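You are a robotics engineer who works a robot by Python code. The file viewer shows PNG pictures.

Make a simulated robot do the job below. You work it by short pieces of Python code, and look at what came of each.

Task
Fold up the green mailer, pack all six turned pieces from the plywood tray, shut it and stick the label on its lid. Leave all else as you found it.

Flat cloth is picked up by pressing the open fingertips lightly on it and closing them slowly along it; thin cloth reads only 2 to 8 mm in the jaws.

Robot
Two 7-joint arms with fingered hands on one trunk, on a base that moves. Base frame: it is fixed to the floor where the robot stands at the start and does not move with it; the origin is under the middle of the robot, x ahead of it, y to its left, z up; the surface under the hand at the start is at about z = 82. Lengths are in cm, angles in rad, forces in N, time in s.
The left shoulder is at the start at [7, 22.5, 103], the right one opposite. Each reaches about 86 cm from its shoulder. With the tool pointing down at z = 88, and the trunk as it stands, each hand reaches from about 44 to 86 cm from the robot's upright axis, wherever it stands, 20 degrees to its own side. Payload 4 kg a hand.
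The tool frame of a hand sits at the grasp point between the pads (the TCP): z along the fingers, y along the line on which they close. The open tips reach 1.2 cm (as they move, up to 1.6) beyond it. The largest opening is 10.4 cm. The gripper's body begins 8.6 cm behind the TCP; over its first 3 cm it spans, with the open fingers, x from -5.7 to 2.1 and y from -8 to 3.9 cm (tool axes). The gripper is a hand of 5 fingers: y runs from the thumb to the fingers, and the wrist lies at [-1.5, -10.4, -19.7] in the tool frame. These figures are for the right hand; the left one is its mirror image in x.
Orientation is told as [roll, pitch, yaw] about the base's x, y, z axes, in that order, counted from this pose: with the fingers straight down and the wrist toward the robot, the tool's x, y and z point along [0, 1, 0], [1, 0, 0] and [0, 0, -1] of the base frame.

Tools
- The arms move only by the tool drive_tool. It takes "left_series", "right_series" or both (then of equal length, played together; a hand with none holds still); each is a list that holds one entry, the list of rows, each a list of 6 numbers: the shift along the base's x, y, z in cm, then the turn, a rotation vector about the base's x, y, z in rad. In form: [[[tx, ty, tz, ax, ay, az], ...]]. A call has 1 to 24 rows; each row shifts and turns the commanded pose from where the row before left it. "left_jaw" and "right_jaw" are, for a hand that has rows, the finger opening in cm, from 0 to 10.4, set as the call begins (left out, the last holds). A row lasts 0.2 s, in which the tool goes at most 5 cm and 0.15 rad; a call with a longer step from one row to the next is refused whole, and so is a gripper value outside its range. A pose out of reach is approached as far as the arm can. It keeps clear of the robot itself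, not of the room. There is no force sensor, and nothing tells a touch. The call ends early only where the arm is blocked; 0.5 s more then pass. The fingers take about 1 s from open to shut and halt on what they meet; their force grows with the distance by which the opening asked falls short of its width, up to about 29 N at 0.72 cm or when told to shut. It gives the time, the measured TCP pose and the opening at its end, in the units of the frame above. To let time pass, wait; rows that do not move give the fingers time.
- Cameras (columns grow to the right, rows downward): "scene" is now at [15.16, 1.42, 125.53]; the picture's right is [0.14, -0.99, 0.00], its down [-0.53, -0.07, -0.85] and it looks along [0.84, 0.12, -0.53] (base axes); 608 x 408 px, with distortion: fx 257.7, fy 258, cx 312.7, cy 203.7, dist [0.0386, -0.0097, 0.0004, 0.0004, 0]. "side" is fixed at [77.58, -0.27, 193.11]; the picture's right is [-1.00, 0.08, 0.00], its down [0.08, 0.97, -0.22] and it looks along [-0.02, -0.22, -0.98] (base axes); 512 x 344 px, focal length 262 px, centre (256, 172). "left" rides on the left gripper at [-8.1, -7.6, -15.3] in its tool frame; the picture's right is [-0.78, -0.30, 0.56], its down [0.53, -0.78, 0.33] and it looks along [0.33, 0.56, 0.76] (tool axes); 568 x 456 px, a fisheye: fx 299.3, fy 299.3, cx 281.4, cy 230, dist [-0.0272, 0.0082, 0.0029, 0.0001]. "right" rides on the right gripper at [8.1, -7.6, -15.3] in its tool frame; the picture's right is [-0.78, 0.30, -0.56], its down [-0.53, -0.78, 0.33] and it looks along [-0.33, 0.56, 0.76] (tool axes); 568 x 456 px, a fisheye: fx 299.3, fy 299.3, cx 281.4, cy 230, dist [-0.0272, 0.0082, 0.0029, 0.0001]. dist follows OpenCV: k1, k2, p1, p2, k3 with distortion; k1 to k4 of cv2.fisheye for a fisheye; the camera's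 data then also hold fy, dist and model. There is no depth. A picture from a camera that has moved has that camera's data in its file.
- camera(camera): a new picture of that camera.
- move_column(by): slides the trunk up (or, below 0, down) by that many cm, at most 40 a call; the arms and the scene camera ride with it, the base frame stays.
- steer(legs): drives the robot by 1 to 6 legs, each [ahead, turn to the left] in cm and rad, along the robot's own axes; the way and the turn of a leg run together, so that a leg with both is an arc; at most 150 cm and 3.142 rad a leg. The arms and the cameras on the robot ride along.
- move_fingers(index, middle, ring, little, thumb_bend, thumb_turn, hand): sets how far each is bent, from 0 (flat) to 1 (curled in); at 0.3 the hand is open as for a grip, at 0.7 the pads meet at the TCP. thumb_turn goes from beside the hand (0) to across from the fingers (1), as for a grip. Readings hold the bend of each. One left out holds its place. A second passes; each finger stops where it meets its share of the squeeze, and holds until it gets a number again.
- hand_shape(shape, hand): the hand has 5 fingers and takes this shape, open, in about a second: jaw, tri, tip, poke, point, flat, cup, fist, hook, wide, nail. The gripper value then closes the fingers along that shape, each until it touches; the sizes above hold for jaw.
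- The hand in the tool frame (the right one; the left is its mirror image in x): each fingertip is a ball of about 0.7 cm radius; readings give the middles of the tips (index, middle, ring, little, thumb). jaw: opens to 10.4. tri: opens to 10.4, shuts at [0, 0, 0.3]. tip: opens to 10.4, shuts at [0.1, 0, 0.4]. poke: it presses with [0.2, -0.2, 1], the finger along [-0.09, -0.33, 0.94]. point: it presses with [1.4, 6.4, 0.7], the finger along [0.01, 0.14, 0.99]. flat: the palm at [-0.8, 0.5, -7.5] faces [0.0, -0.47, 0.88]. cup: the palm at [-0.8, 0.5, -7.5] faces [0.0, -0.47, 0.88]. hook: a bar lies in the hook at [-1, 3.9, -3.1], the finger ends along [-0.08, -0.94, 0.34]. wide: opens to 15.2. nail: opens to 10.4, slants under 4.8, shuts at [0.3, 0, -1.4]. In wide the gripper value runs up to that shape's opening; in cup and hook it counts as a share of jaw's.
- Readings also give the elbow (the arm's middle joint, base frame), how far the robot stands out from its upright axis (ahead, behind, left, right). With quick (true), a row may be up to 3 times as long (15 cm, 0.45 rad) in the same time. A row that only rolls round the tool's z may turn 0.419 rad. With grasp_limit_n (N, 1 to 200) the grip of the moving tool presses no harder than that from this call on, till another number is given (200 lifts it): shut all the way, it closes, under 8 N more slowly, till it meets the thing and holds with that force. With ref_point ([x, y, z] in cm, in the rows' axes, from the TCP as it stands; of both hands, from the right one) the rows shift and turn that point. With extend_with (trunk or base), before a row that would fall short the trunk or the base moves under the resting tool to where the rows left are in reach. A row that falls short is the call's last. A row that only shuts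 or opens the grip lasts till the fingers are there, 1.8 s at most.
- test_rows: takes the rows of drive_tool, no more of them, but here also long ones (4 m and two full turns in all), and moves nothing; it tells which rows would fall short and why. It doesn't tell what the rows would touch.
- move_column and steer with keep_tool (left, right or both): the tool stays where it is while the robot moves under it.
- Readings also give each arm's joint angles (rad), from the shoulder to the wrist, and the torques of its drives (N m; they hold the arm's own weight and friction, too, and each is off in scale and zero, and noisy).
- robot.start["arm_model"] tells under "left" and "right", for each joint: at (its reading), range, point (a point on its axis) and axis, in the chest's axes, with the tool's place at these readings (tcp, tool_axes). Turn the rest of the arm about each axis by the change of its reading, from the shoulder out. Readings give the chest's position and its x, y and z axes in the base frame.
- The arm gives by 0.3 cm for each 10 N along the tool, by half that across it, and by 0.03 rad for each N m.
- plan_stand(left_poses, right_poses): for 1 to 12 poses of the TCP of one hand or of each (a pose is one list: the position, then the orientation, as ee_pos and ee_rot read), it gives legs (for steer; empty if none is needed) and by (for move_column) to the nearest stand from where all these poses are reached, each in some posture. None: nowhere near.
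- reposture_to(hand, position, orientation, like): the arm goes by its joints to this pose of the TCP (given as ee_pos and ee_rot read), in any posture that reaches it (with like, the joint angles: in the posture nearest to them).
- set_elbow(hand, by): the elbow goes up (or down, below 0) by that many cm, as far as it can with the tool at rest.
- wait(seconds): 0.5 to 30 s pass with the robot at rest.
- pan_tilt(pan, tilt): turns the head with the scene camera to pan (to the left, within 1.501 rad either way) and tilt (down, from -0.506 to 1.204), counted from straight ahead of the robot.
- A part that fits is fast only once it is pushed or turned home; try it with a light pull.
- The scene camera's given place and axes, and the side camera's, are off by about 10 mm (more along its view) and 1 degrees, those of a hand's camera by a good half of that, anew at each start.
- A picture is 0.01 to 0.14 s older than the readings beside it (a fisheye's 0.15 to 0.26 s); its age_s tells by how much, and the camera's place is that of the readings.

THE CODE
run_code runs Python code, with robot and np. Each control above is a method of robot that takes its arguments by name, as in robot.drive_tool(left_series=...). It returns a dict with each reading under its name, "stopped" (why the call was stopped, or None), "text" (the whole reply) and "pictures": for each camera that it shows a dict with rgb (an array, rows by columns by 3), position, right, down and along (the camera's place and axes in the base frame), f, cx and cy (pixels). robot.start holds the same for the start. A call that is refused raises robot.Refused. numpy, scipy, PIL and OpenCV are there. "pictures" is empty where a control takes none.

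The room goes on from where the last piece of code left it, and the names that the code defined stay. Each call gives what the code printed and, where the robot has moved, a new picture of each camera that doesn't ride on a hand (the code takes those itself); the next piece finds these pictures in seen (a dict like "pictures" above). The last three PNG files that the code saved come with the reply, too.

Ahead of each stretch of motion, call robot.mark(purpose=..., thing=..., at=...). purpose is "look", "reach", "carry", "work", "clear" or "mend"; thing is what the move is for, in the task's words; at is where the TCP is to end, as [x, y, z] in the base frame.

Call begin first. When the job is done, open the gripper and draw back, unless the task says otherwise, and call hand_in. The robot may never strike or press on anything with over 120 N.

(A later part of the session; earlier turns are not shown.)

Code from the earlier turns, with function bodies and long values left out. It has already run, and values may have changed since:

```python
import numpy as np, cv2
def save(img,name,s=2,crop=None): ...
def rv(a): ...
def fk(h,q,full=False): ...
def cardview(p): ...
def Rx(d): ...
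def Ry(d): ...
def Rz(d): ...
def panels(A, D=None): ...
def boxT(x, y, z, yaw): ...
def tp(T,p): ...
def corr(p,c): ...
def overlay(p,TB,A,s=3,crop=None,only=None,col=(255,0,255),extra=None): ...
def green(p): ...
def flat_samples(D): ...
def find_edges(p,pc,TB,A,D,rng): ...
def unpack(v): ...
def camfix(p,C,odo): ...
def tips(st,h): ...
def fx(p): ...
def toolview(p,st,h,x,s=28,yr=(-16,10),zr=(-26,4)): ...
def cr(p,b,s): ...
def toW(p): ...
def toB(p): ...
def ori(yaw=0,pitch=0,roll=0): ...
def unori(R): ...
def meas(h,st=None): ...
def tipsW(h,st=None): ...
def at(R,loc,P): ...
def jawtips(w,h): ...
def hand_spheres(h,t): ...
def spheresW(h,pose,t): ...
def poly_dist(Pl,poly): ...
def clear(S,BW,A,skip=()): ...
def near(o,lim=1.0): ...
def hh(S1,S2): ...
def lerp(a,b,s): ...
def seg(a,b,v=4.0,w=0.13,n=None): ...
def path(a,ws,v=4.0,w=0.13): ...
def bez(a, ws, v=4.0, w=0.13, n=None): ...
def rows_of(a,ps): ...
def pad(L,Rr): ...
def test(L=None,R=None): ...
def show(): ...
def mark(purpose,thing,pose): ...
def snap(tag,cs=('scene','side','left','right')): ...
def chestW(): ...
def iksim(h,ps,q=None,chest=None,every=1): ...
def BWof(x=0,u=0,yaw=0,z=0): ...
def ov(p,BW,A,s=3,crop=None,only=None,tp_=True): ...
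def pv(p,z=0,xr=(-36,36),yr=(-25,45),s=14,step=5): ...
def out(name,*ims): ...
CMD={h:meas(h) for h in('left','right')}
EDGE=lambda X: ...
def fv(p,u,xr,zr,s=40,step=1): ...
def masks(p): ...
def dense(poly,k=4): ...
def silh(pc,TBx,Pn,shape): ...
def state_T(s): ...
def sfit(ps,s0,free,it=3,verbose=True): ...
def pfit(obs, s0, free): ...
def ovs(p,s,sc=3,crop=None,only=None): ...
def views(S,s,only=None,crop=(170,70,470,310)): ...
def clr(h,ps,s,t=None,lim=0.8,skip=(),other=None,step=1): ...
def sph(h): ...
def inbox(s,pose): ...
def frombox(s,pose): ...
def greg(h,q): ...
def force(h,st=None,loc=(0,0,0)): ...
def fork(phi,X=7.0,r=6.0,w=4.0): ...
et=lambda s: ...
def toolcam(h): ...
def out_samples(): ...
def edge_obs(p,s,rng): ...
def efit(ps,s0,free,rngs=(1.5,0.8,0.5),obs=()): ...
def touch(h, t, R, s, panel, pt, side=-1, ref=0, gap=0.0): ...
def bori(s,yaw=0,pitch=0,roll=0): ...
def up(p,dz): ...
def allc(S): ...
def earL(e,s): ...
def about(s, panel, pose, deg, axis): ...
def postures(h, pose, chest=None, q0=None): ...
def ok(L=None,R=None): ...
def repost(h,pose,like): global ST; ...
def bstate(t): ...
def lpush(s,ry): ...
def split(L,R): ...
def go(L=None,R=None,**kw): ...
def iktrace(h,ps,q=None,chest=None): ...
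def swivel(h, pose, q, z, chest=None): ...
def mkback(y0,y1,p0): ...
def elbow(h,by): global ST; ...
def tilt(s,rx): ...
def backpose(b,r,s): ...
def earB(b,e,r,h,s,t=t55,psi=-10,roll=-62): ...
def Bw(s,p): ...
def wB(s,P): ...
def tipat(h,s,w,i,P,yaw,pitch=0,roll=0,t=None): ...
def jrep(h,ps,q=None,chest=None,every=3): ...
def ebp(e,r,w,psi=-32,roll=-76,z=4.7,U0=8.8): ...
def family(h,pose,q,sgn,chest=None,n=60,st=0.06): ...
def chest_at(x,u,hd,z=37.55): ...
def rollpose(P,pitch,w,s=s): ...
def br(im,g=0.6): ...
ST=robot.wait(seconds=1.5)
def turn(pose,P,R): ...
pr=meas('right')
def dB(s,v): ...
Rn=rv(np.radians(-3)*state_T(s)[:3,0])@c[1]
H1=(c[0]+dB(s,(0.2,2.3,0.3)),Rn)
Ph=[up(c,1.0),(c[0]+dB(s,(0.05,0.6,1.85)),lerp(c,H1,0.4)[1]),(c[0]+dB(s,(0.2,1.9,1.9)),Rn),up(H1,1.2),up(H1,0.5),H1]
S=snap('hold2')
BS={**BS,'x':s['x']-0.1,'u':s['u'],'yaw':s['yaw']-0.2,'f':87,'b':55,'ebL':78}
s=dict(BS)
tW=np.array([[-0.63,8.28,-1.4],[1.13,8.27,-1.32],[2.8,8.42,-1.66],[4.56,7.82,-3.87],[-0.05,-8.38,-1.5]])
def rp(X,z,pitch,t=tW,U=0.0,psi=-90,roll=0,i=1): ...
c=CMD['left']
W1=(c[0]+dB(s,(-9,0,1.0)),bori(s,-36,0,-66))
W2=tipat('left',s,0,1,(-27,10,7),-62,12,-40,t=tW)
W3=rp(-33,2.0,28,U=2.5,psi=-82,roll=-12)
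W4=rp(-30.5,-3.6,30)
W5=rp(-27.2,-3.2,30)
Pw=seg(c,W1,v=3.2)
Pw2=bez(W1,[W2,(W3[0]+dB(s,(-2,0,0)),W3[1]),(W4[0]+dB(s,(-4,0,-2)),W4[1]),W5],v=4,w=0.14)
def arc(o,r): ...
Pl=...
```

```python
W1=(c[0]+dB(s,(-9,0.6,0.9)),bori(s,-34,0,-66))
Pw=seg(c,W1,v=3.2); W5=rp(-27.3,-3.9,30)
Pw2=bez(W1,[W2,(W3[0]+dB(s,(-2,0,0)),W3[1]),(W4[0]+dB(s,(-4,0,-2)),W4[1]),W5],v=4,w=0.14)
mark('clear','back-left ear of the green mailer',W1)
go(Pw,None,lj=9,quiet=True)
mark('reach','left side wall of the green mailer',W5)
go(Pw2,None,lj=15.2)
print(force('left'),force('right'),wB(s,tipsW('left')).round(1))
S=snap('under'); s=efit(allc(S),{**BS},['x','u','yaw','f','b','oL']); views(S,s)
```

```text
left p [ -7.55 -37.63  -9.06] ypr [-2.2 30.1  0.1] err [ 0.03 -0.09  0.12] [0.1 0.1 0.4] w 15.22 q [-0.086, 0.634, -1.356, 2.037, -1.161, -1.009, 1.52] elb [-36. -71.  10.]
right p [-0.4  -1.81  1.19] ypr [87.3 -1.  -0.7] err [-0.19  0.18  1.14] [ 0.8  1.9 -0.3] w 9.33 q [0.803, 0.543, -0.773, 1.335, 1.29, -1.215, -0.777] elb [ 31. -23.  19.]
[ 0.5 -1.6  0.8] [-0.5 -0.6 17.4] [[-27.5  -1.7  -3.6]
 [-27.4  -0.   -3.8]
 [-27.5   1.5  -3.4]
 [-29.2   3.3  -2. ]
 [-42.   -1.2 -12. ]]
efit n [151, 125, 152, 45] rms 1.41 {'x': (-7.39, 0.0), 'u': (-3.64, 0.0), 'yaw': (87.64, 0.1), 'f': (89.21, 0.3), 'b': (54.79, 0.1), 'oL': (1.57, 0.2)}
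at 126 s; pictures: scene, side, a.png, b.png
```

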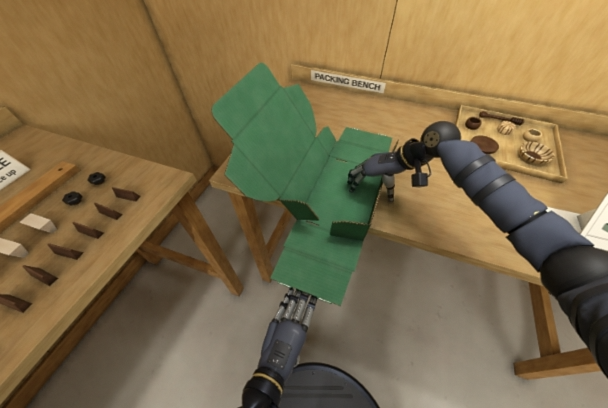

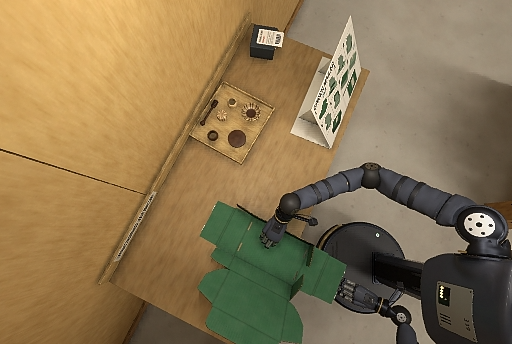

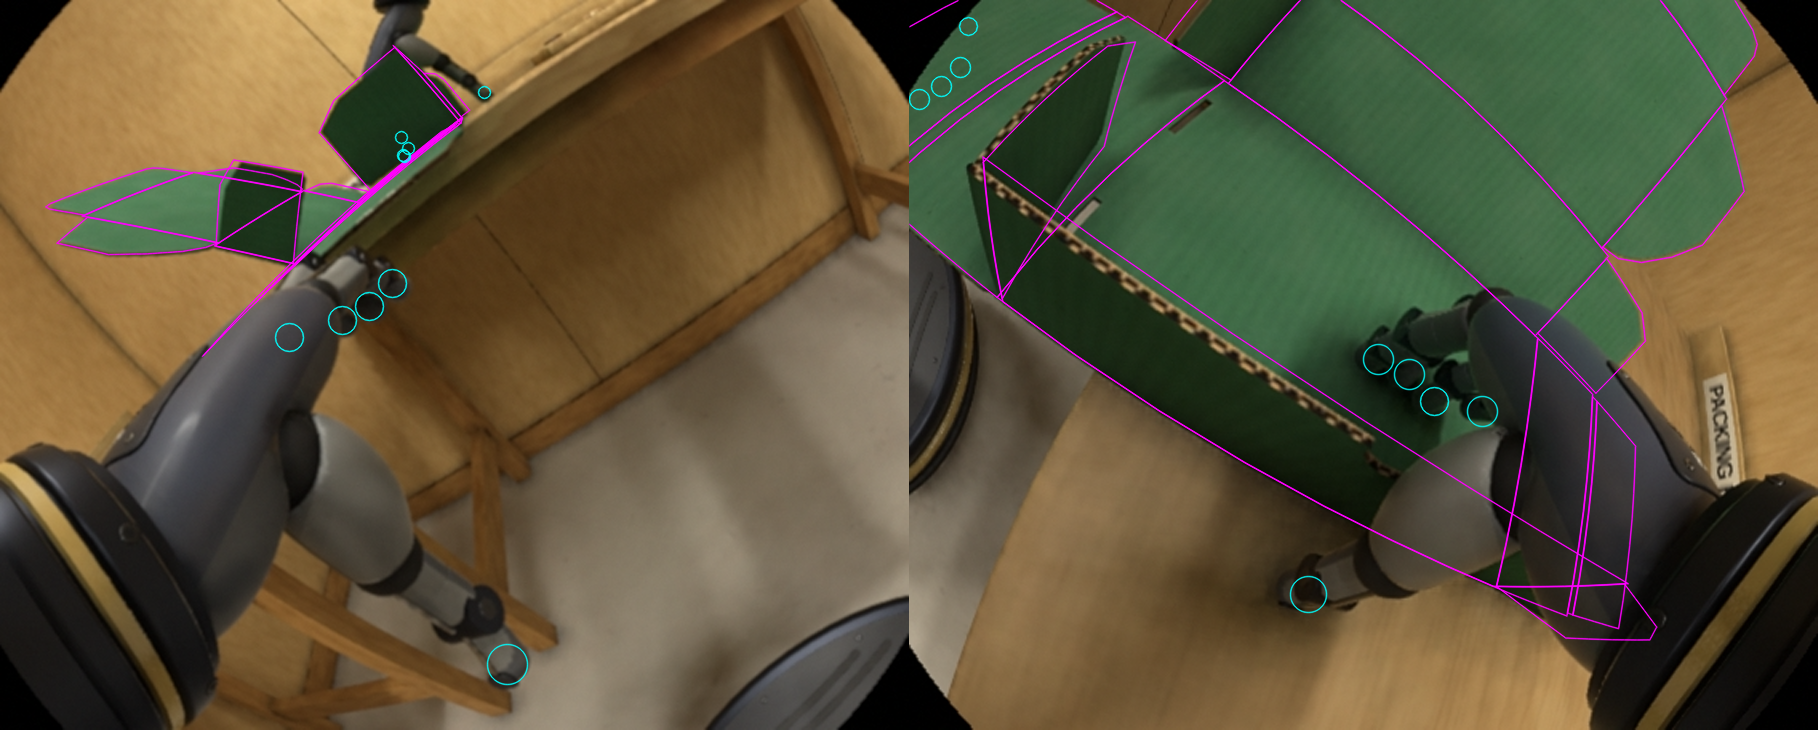

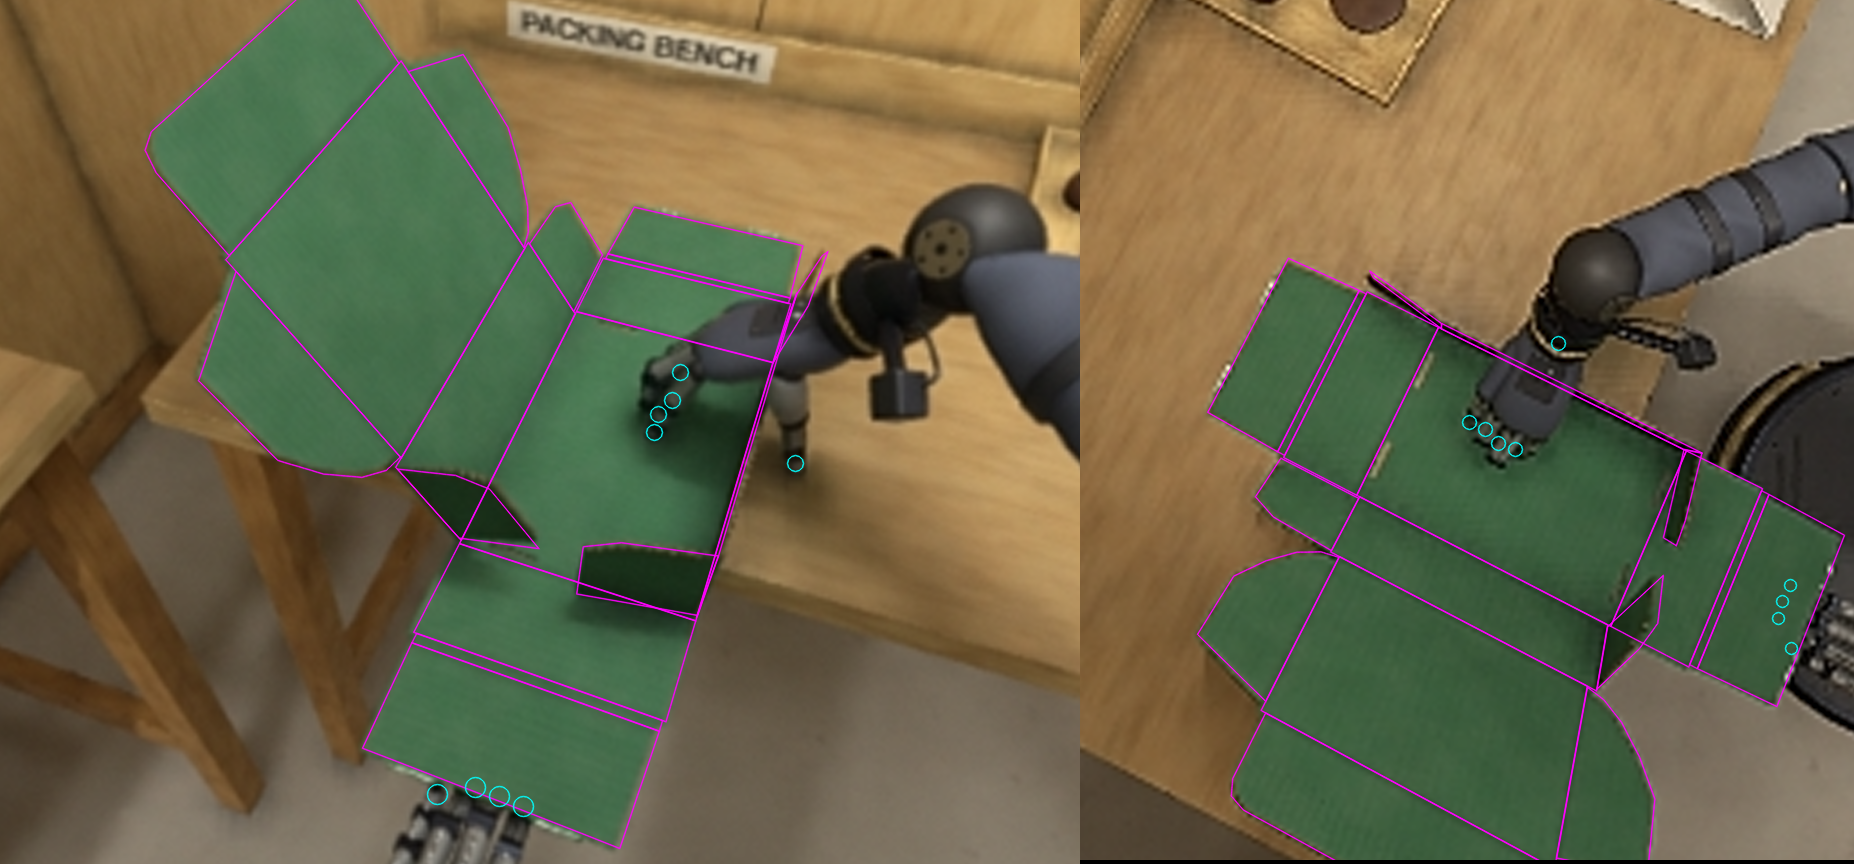

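```python
BS={**BS,'x':s['x'],'u':s['u'],'yaw':s['yaw']-0.2,'f':87,'b':55,'ebL':79}; s=dict(BS)
Pl=[rp(*arc(o,r),p) for o,r,p in[(-8,14.3,35),(0,14.1,40),(9,14.0,44),(19,14.0,46),(30,14.0,47),(41,14.0,47),(52,14.0,47),(63,14.0,46),(73,14.0,45),(82,14.0,44),(90,13.9,43)]]
mark('work','left side wall of the green mailer',Pl[-1])
go(Pl,None)
print(force('left'),force('right'),wB(s,tipsW('left')).round(1))
S=snap('up'); s=sfit(allc(S),{**BS,'oL':85,'sL':8,'iL':8,'efL':87,'ebL':86},['oL','sL','b']); views(S,s)
```

```text
left p [ -7.22 -22.01   7.41] ypr [-2.6 43.1 -0.1] err [-0.15 -0.19  0.12] [ 0.1 -0.1 -0.1] w 15.22 q [0.241, 0.457, -1.194, 2.204, -0.787, -1.042, 1.145] elb [-35. -60.   8.]
right p [-0.39 -1.8   1.18] ypr [87.3 -0.9 -0.8] err [-0.18  0.19  1.13] [ 0.9  2.  -0.3] w 9.34 q [0.805, 0.543, -0.773, 1.335, 1.29, -1.215, -0.775] elb [ 31. -23.  19.]
[ 0.9 -1.1  0.1] [-0.3 -0.5 17.4] [[-13.5  -1.6  14.2]
 [-13.2   0.1  14.1]
 [-13.4   1.7  14.4]
 [-15.3   3.5  15.3]
 [-25.5  -1.    2.7]]
sfit 2844 -> 2392 {'oL': 85.48, 'sL': 13.23, 'b': 54.22}
at 128 s; pictures: scene, side, a.png, b.png
```

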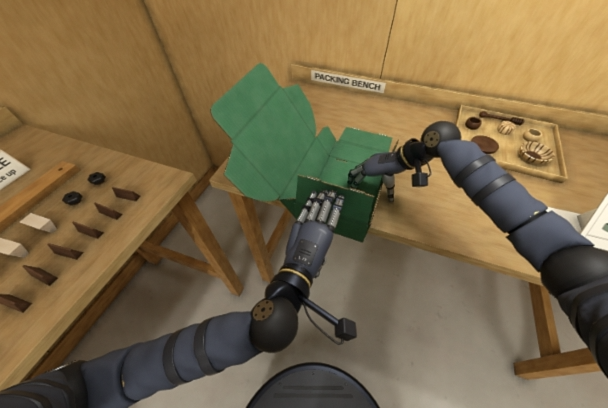

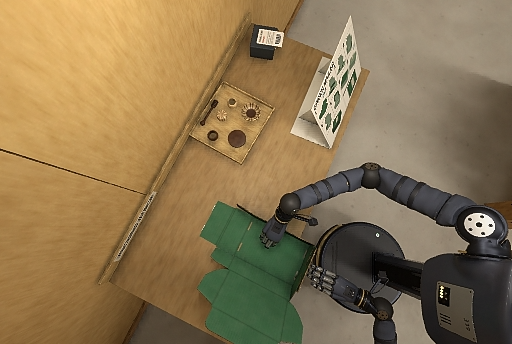

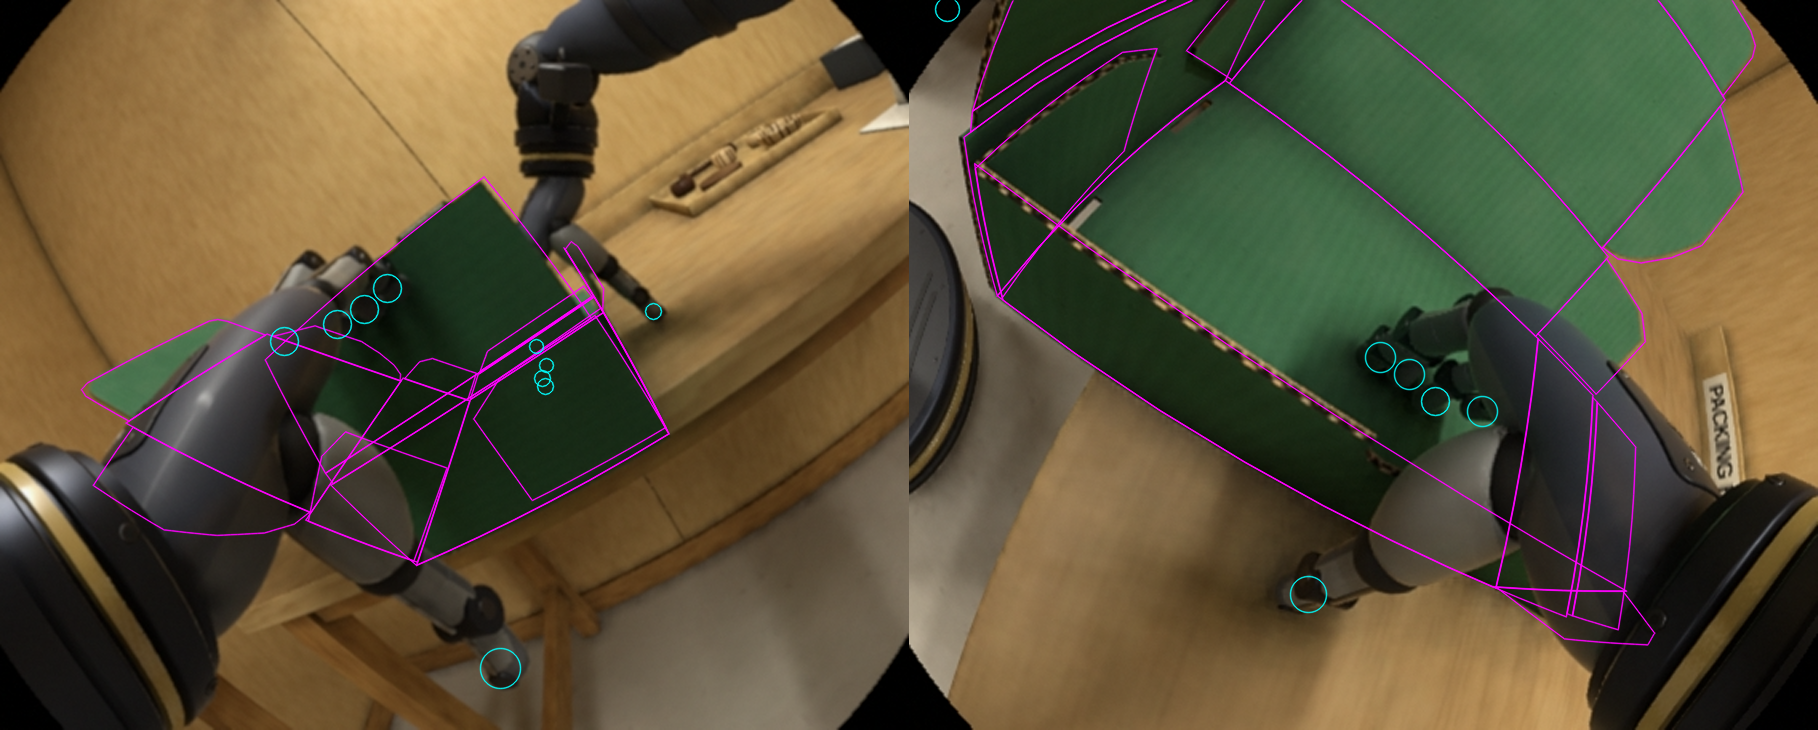

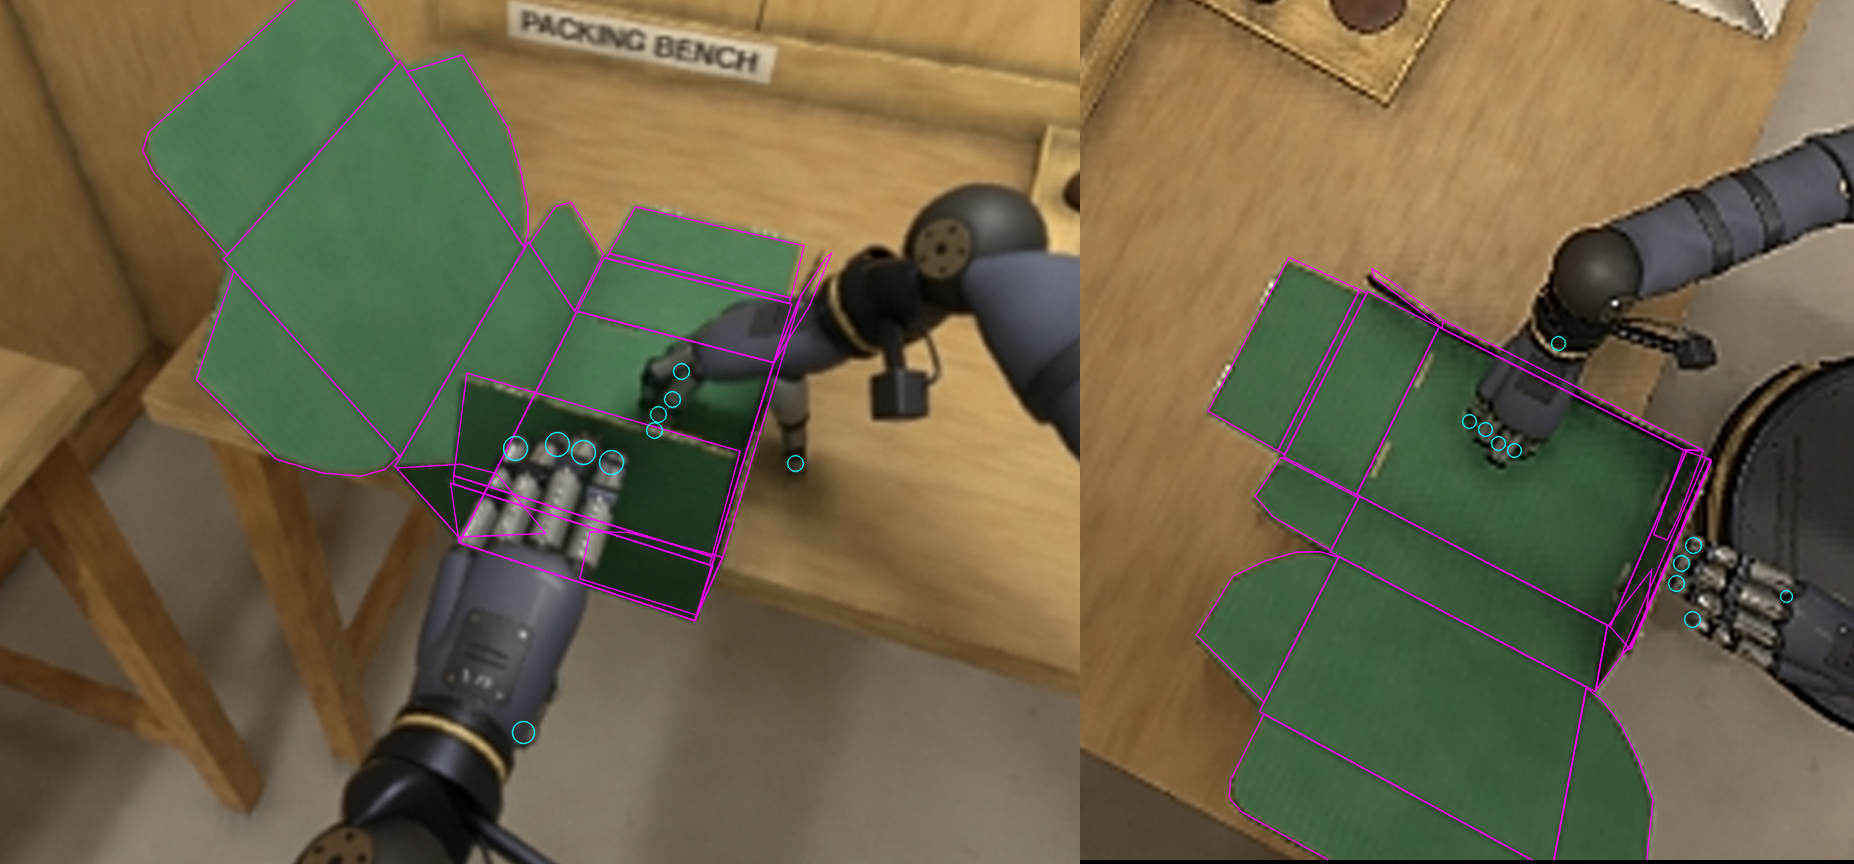

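```python
def inn(ph,d): a=np.radians(ph); return -12.8+d*np.sin(a)-np.cos(a),8.0+d*np.cos(a)+np.sin(a)
Pi=[rp(*inn(ph,d),p) for ph,d,p in[(15,6.0,42),(26,5.85,41),(37,5.7,40),(48,5.55,39),(58,5.45,38),(66,5.4,37)]]
mark('work','left inner wall of the green mailer',Pi[-1])
go(Pi,None)
print(force('left'),force('right'),wB(s,tipsW('left')).round(1))
S=snap('ph66'); s=sfit(allc(S),{**BS,'oL':92,'sL':33,'iL':33,'efL':92,'ebL':95,'b':60},['oL','sL','b','l']); views(S,s)
```

```text
left p [ -6.88 -18.     5.36] ypr [-2.5 37.3  0.1] err [ 0.01 -0.24  0.28] [0.3 0.1 0.1] w 15.22 q [0.346, 0.389, -1.166, 2.079, -0.592, -1.049, 1.086] elb [-34. -56.   8.]
right p [-0.4  -1.81  1.19] ypr [87.3 -0.9 -0.8] err [-0.19  0.18  1.14] [ 0.9  2.  -0.3] w 9.33 q [0.805, 0.543, -0.773, 1.335, 1.29, -1.215, -0.775] elb [ 31. -23.  19.]
[-0.1 -1.7  3.6] [-0.4 -0.1 16.5] [[ -8.6  -1.7  11.5]
 [ -8.5  -0.   11.7]
 [ -8.7   1.5  11.8]
 [-10.5   3.3  12.9]
 [-22.   -1.2   1.4]]
sfit 8400 -> 2942 {'oL': 89.63, 'sL': 25.9, 'b': 52.91, 'l': 2.02}
at 130 s; pictures: scene, side, a.png, b.png
```

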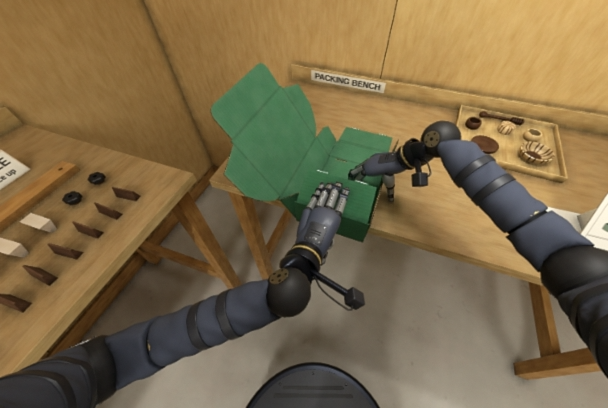

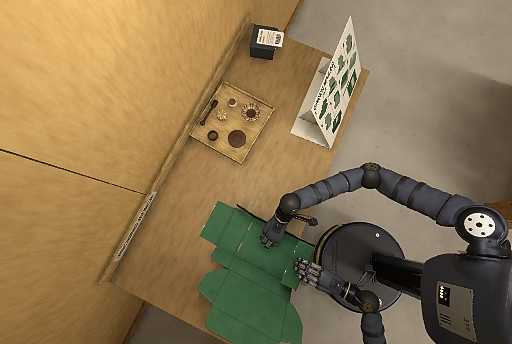

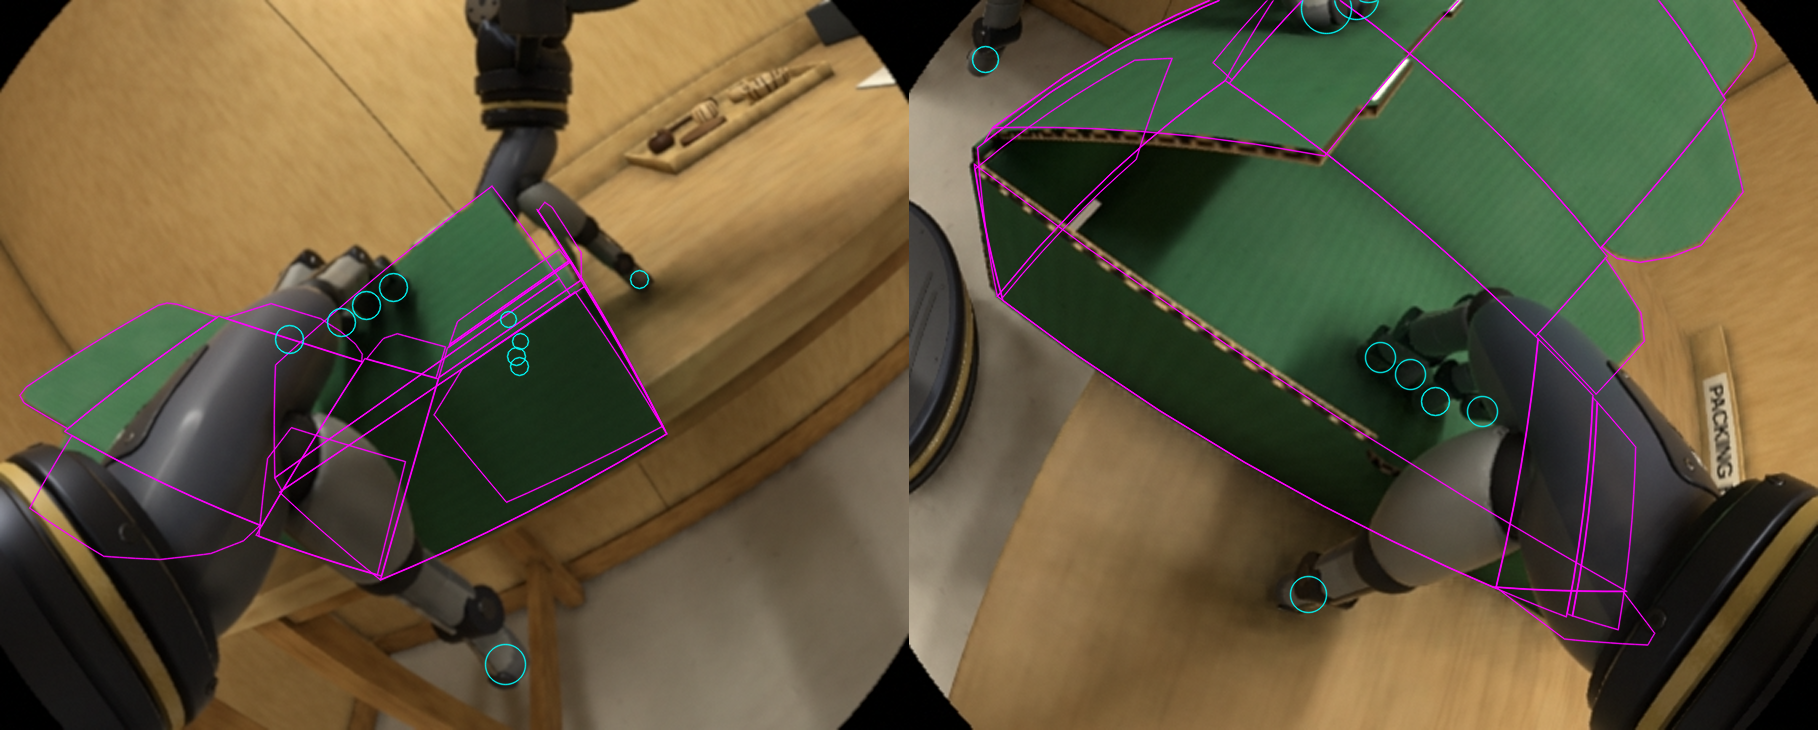

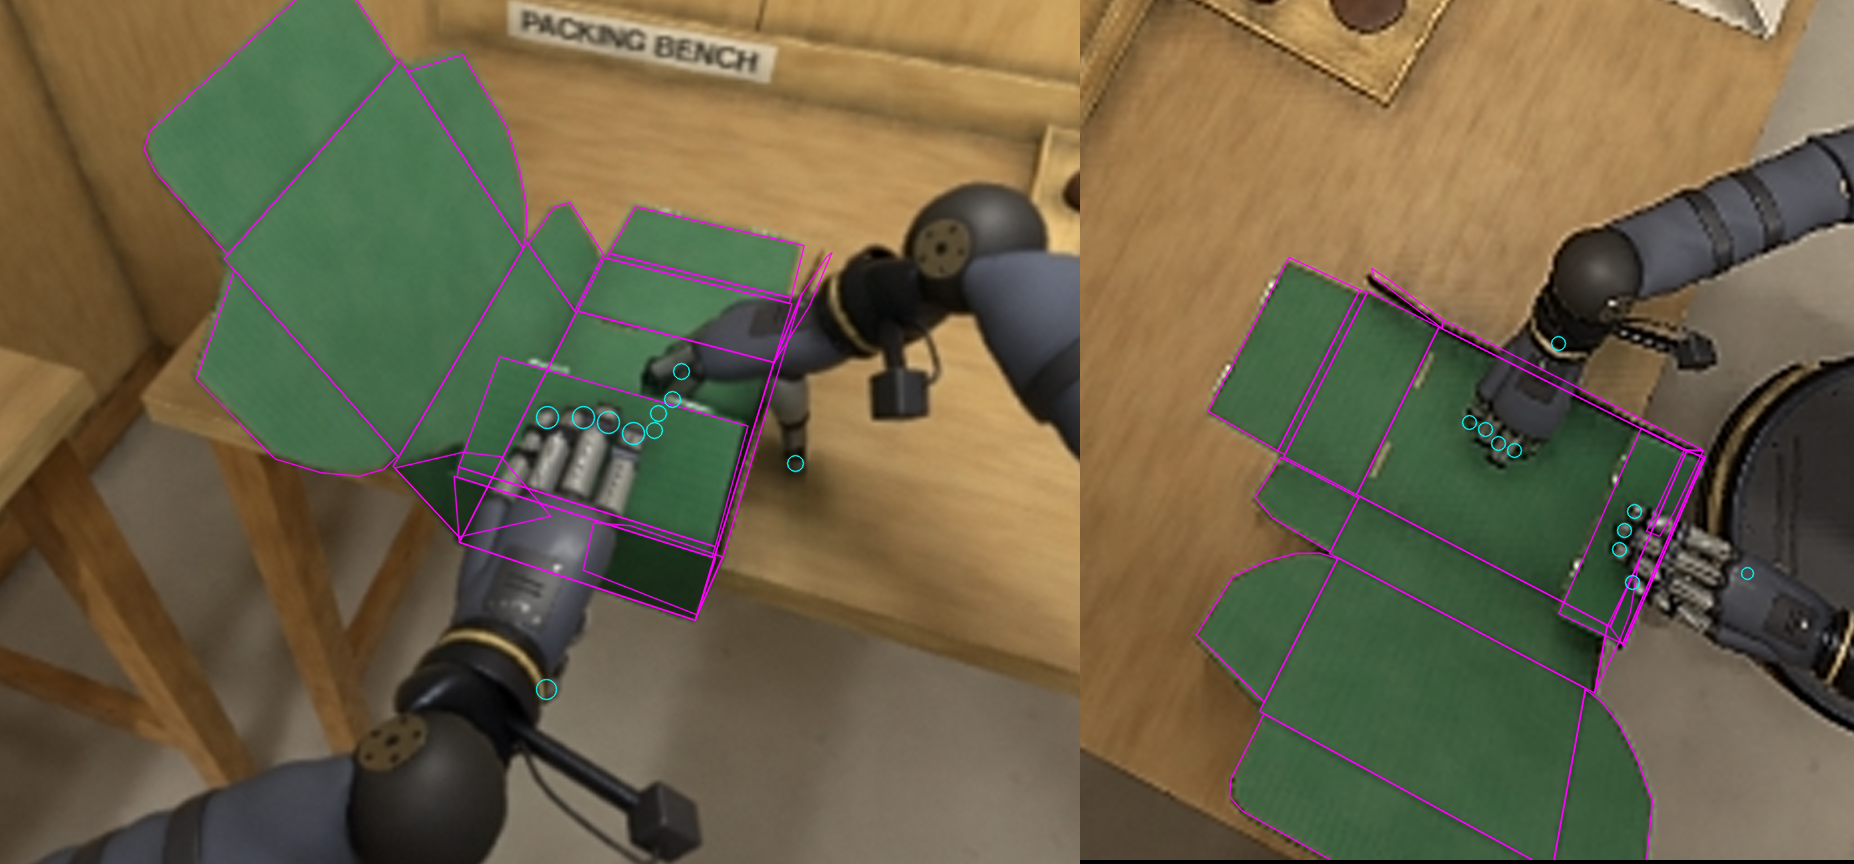

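```python
save(br(S['scene']['rgb'],0.5),'a.png',10,(260,155,380,250)); save(br(S['side']['rgb'],0.5),'b.png',14,(265,245,335,310))
out('c.png',ovs(dict(S['scene'],rgb=br(S['scene']['rgb'],0.5)),{**s,'ebL':110},10,(260,155,380,250),only=['ebL']))
```

```text
at 130 s; pictures: a.png, b.png, c.png
```

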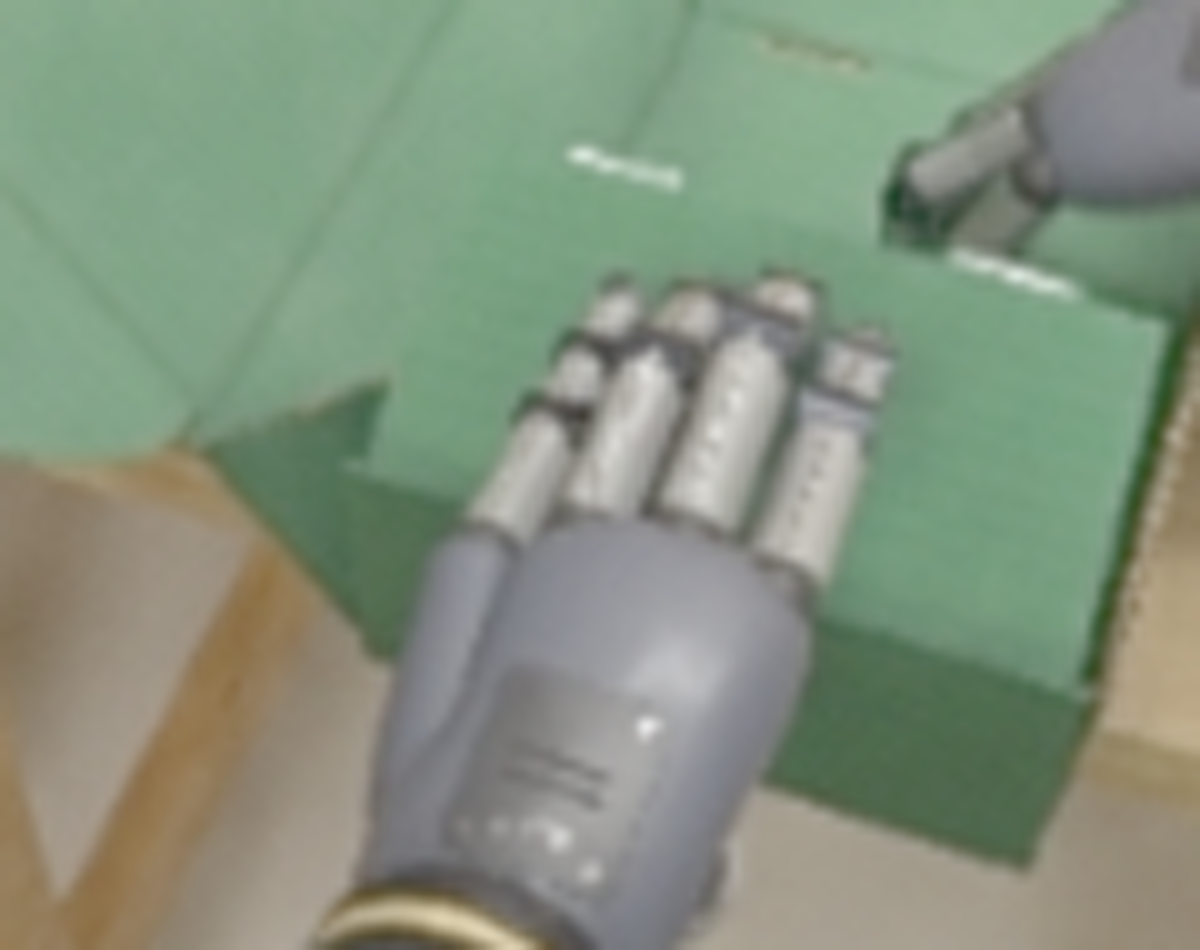

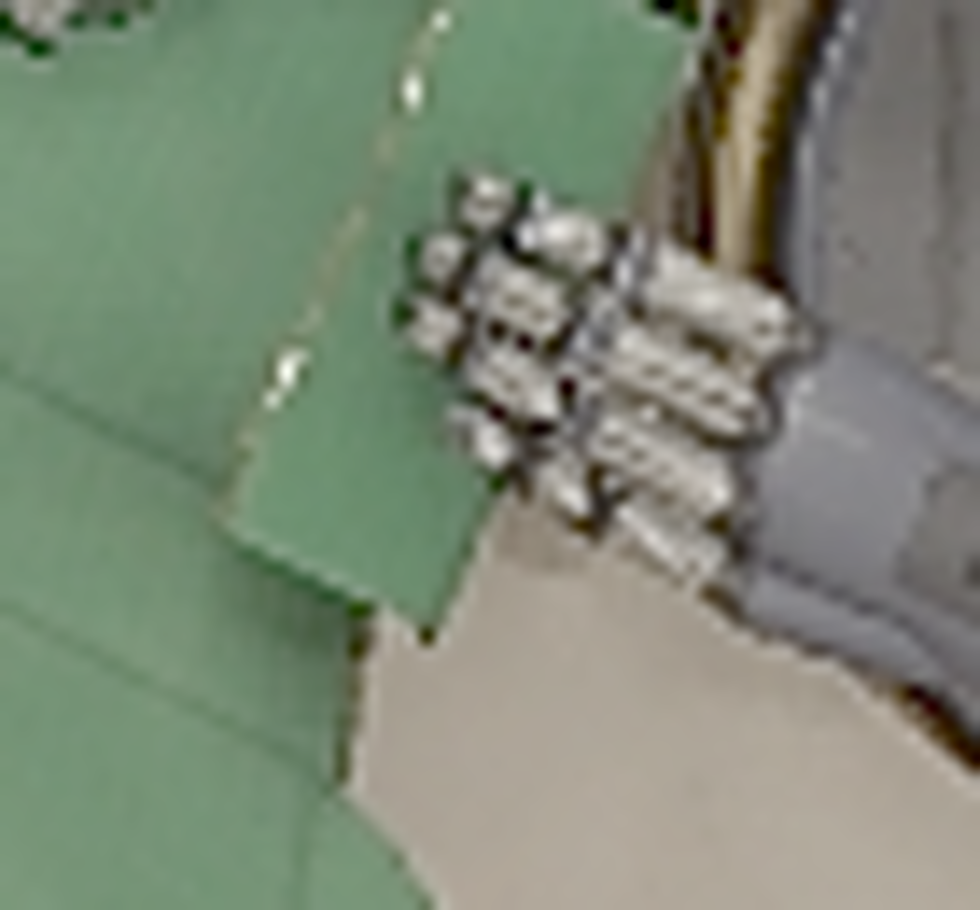

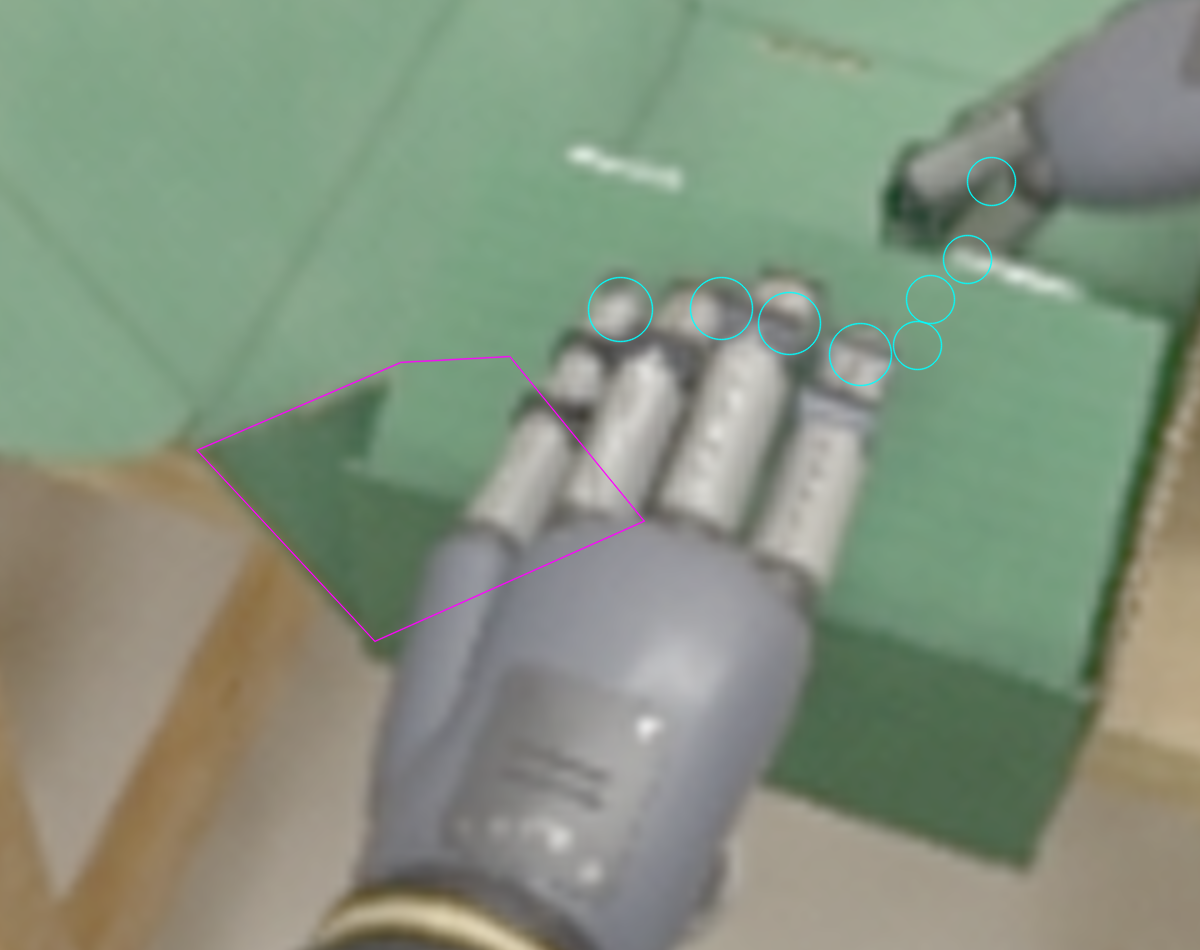

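```python
s={**s,'b':54,'l':0,'ebL':109}; BS=dict(s)
tR=np.array(jawtips(9.4,'right'))
def lidp(b,r,X,psi,pitch,gap=0.0,roll=0):
    a=np.radians(b); P=(X,8.6+r*np.cos(a)+(1.05+gap)*np.sin(a),r*np.sin(a)-(1.05+gap)*np.cos(a))
    return tipat('right',s,0,1,P,psi,pitch,roll,t=tR)
def armpts(h,q):
    o,C=chestW(); p,R,pts,axs=fk(h,q,True); P=pts@C.T+o
    return np.vstack([np.linspace(P[1],P[3],8),np.linspace(P[3],P[5],8)])
c=CMD['right']
for psi,pitch in((-10,10),(-25,5),(-40,0)):
    G0=tipat('right',s,0,1,(-4,29.3,23.6),psi,pitch,0,t=tR)
    Pr=[up(c,1.6)]+bez(up(c,1.6),[up(c,22),(c[0]+dB(s,(-2,12,34)),lerp(c,G0,0.6)[1]),up(G0,12),G0],v=4.5)
    Pp=[tipat('right',s,0,1,(-4,8.6+31.85*np.cos(np.radians(b))+1.1,31.85*np.sin(np.radians(b))-2.6),psi,pitch,0,t=tR) for b in(56,62,68,74,80,85,89)]
    print('psi',psi,len(Pr)); clr('right',Pr,s,t=tR,lim=1.5,other=sph('left'))
    Q,E,El=iktrace('right',Pr+Pp); LA=np.vstack([armpts('left',np.array(ST['left_joint angles'])),sph('left')[:,:3]])
    print('  maxE',E.max().round(1),'arm gap',min(np.linalg.norm(armpts('right',q)[:,None]-LA[None],axis=-1).min() for q in Q).round(1),Q[len(Pr)-1].round(2),El[len(Pr)-1].round(0),Q[-1].round(2),El[-1].round(0))
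```

```text
psi -10 14
  right 0 [-0.2 -2.   1.6] {'f': (0.2, 14), 'base': (0.2, 1), 'table': (0.5, 1)} (8.0, 20, 0)
  right 12 [-30.8  -8.3  27.1] {'t': (1.2, 1)} (18.5, 4, 3)
  right 13 [-31.8  -8.6  23.1] {'t': (-0.1, 3)} (16.9, 4, 3)
  maxE 0.0 arm gap 20.1 [ 1.28 -0.08 -0.91  1.08  1.03 -1.17 -0.1 ] [  9. -21.  29.] [ 1.18  0.39 -0.73  1.7   1.22 -1.44 -0.  ] [ 24. -18.  27.]
psi -25 14
  right 0 [-0.2 -2.   1.6] {'f': (0.2, 14), 'base': (0.2, 1), 'table': (0.5, 1)} (8.0, 20, 0)
  right 12 [-31.4  -9.5  27.6] {'t': (1.2, 1)} (19.4, 4, 13)
  right 13 [-32.5  -9.8  23.6] {'t': (-0.6, 3)} (17.9, 4, 13)
  maxE 0.0 arm gap 21.0 [ 1.33 -0.13 -0.99  1.1   0.85 -1.27  0.28] [  7. -21.  31.] [ 1.25  0.34 -0.81  1.76  1.04 -1.56  0.35] [ 22. -18.  29.]
psi -40 14
  right 0 [-0.2 -2.   1.6] {'f': (0.2, 14), 'base': (0.2, 1), 'table': (0.5, 1)} (8.0, 20, 0)
  right 12 [-32.4 -10.4  28.1] {'t': (1.3, 1)} (20.9, 4, 13)
  right 13 [-33.6 -10.8  24. ] {'t': (-0.5, 3)} (19.6, 4, 13)
  maxE 0.0 arm gap 21.8 [ 1.41 -0.24 -1.04  0.99  0.75 -1.39  0.56] [  4. -23.  33.] [ 1.32  0.25 -0.88  1.73  0.93 -1.73  0.64] [ 19. -17.  31.]
at 130 s; pictures: none, as the robot has not moved
```

```python
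G0=tipat('right',s,0,1,(-4,29.9,23.8),-8,10,0,t=tR)
Pr=[up(c,0.8),up(c,1.8)]+bez(up(c,1.8),[up(c,22),(c[0]+dB(s,(-2,12,34)),lerp(c,G0,0.6)[1]),(G0[0]+dB(s,(0,1,13)),G0[1]),G0],v=4.5)
clr('right',Pr,s,t=tR,lim=1.5,other=sph('left'))
mark('reach','lid of the green mailer',G0)
go(None,Pr,rj=9.4)
print(force('left'),force('right'))
S=snap('hook'); s=sfit(allc(S),{**BS},['x','u','yaw','oL','sL','b']); views(S,s)
```

```text
right 0 [-0.2 -2.   0.8] {'base': (-0.6, 1), 'table': (-0.3, 1), 'f': (-0.2, 14)} (8.2, 20, 0)
  right 1 [-0.2 -2.   1.8] {'f': (0.2, 14), 'base': (0.4, 1), 'table': (0.7, 1)} (8.0, 20, 0)
  right 14 [-32.3  -8.4  23.3] {'t': (0.6, 10)} (17.5, 4, 3)
left p [ -6.91 -17.76   5.23] ypr [-2.7 37.1  0. ] err [-0.02 -0.    0.15] [ 0.1 -0.  -0.1] w 15.21 q [0.346, 0.387, -1.166, 2.077, -0.592, -1.047, 1.086] elb [-34. -56.   8.]
right p [-32.48  -8.37  23.15] ypr [79.4 10.   0.1] err [-0.14 -0.   -0.13] [-0.1  0.  -0. ] w 9.49 q [1.414, -0.026, -1.157, 1.037, 1.286, -1.021, -0.094] elb [ 10. -19.  33.]
[ 0.4 -1.7  3.8] [ 0.6 -0.6 -0.8]
sfit 3292 -> 2747 {'x': -7.6, 'u': -3.63, 'yaw': 87.74, 'oL': 89.39, 'sL': 29.49, 'b': 54.68}
at 133 s; pictures: scene, side, a.png, b.png
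```

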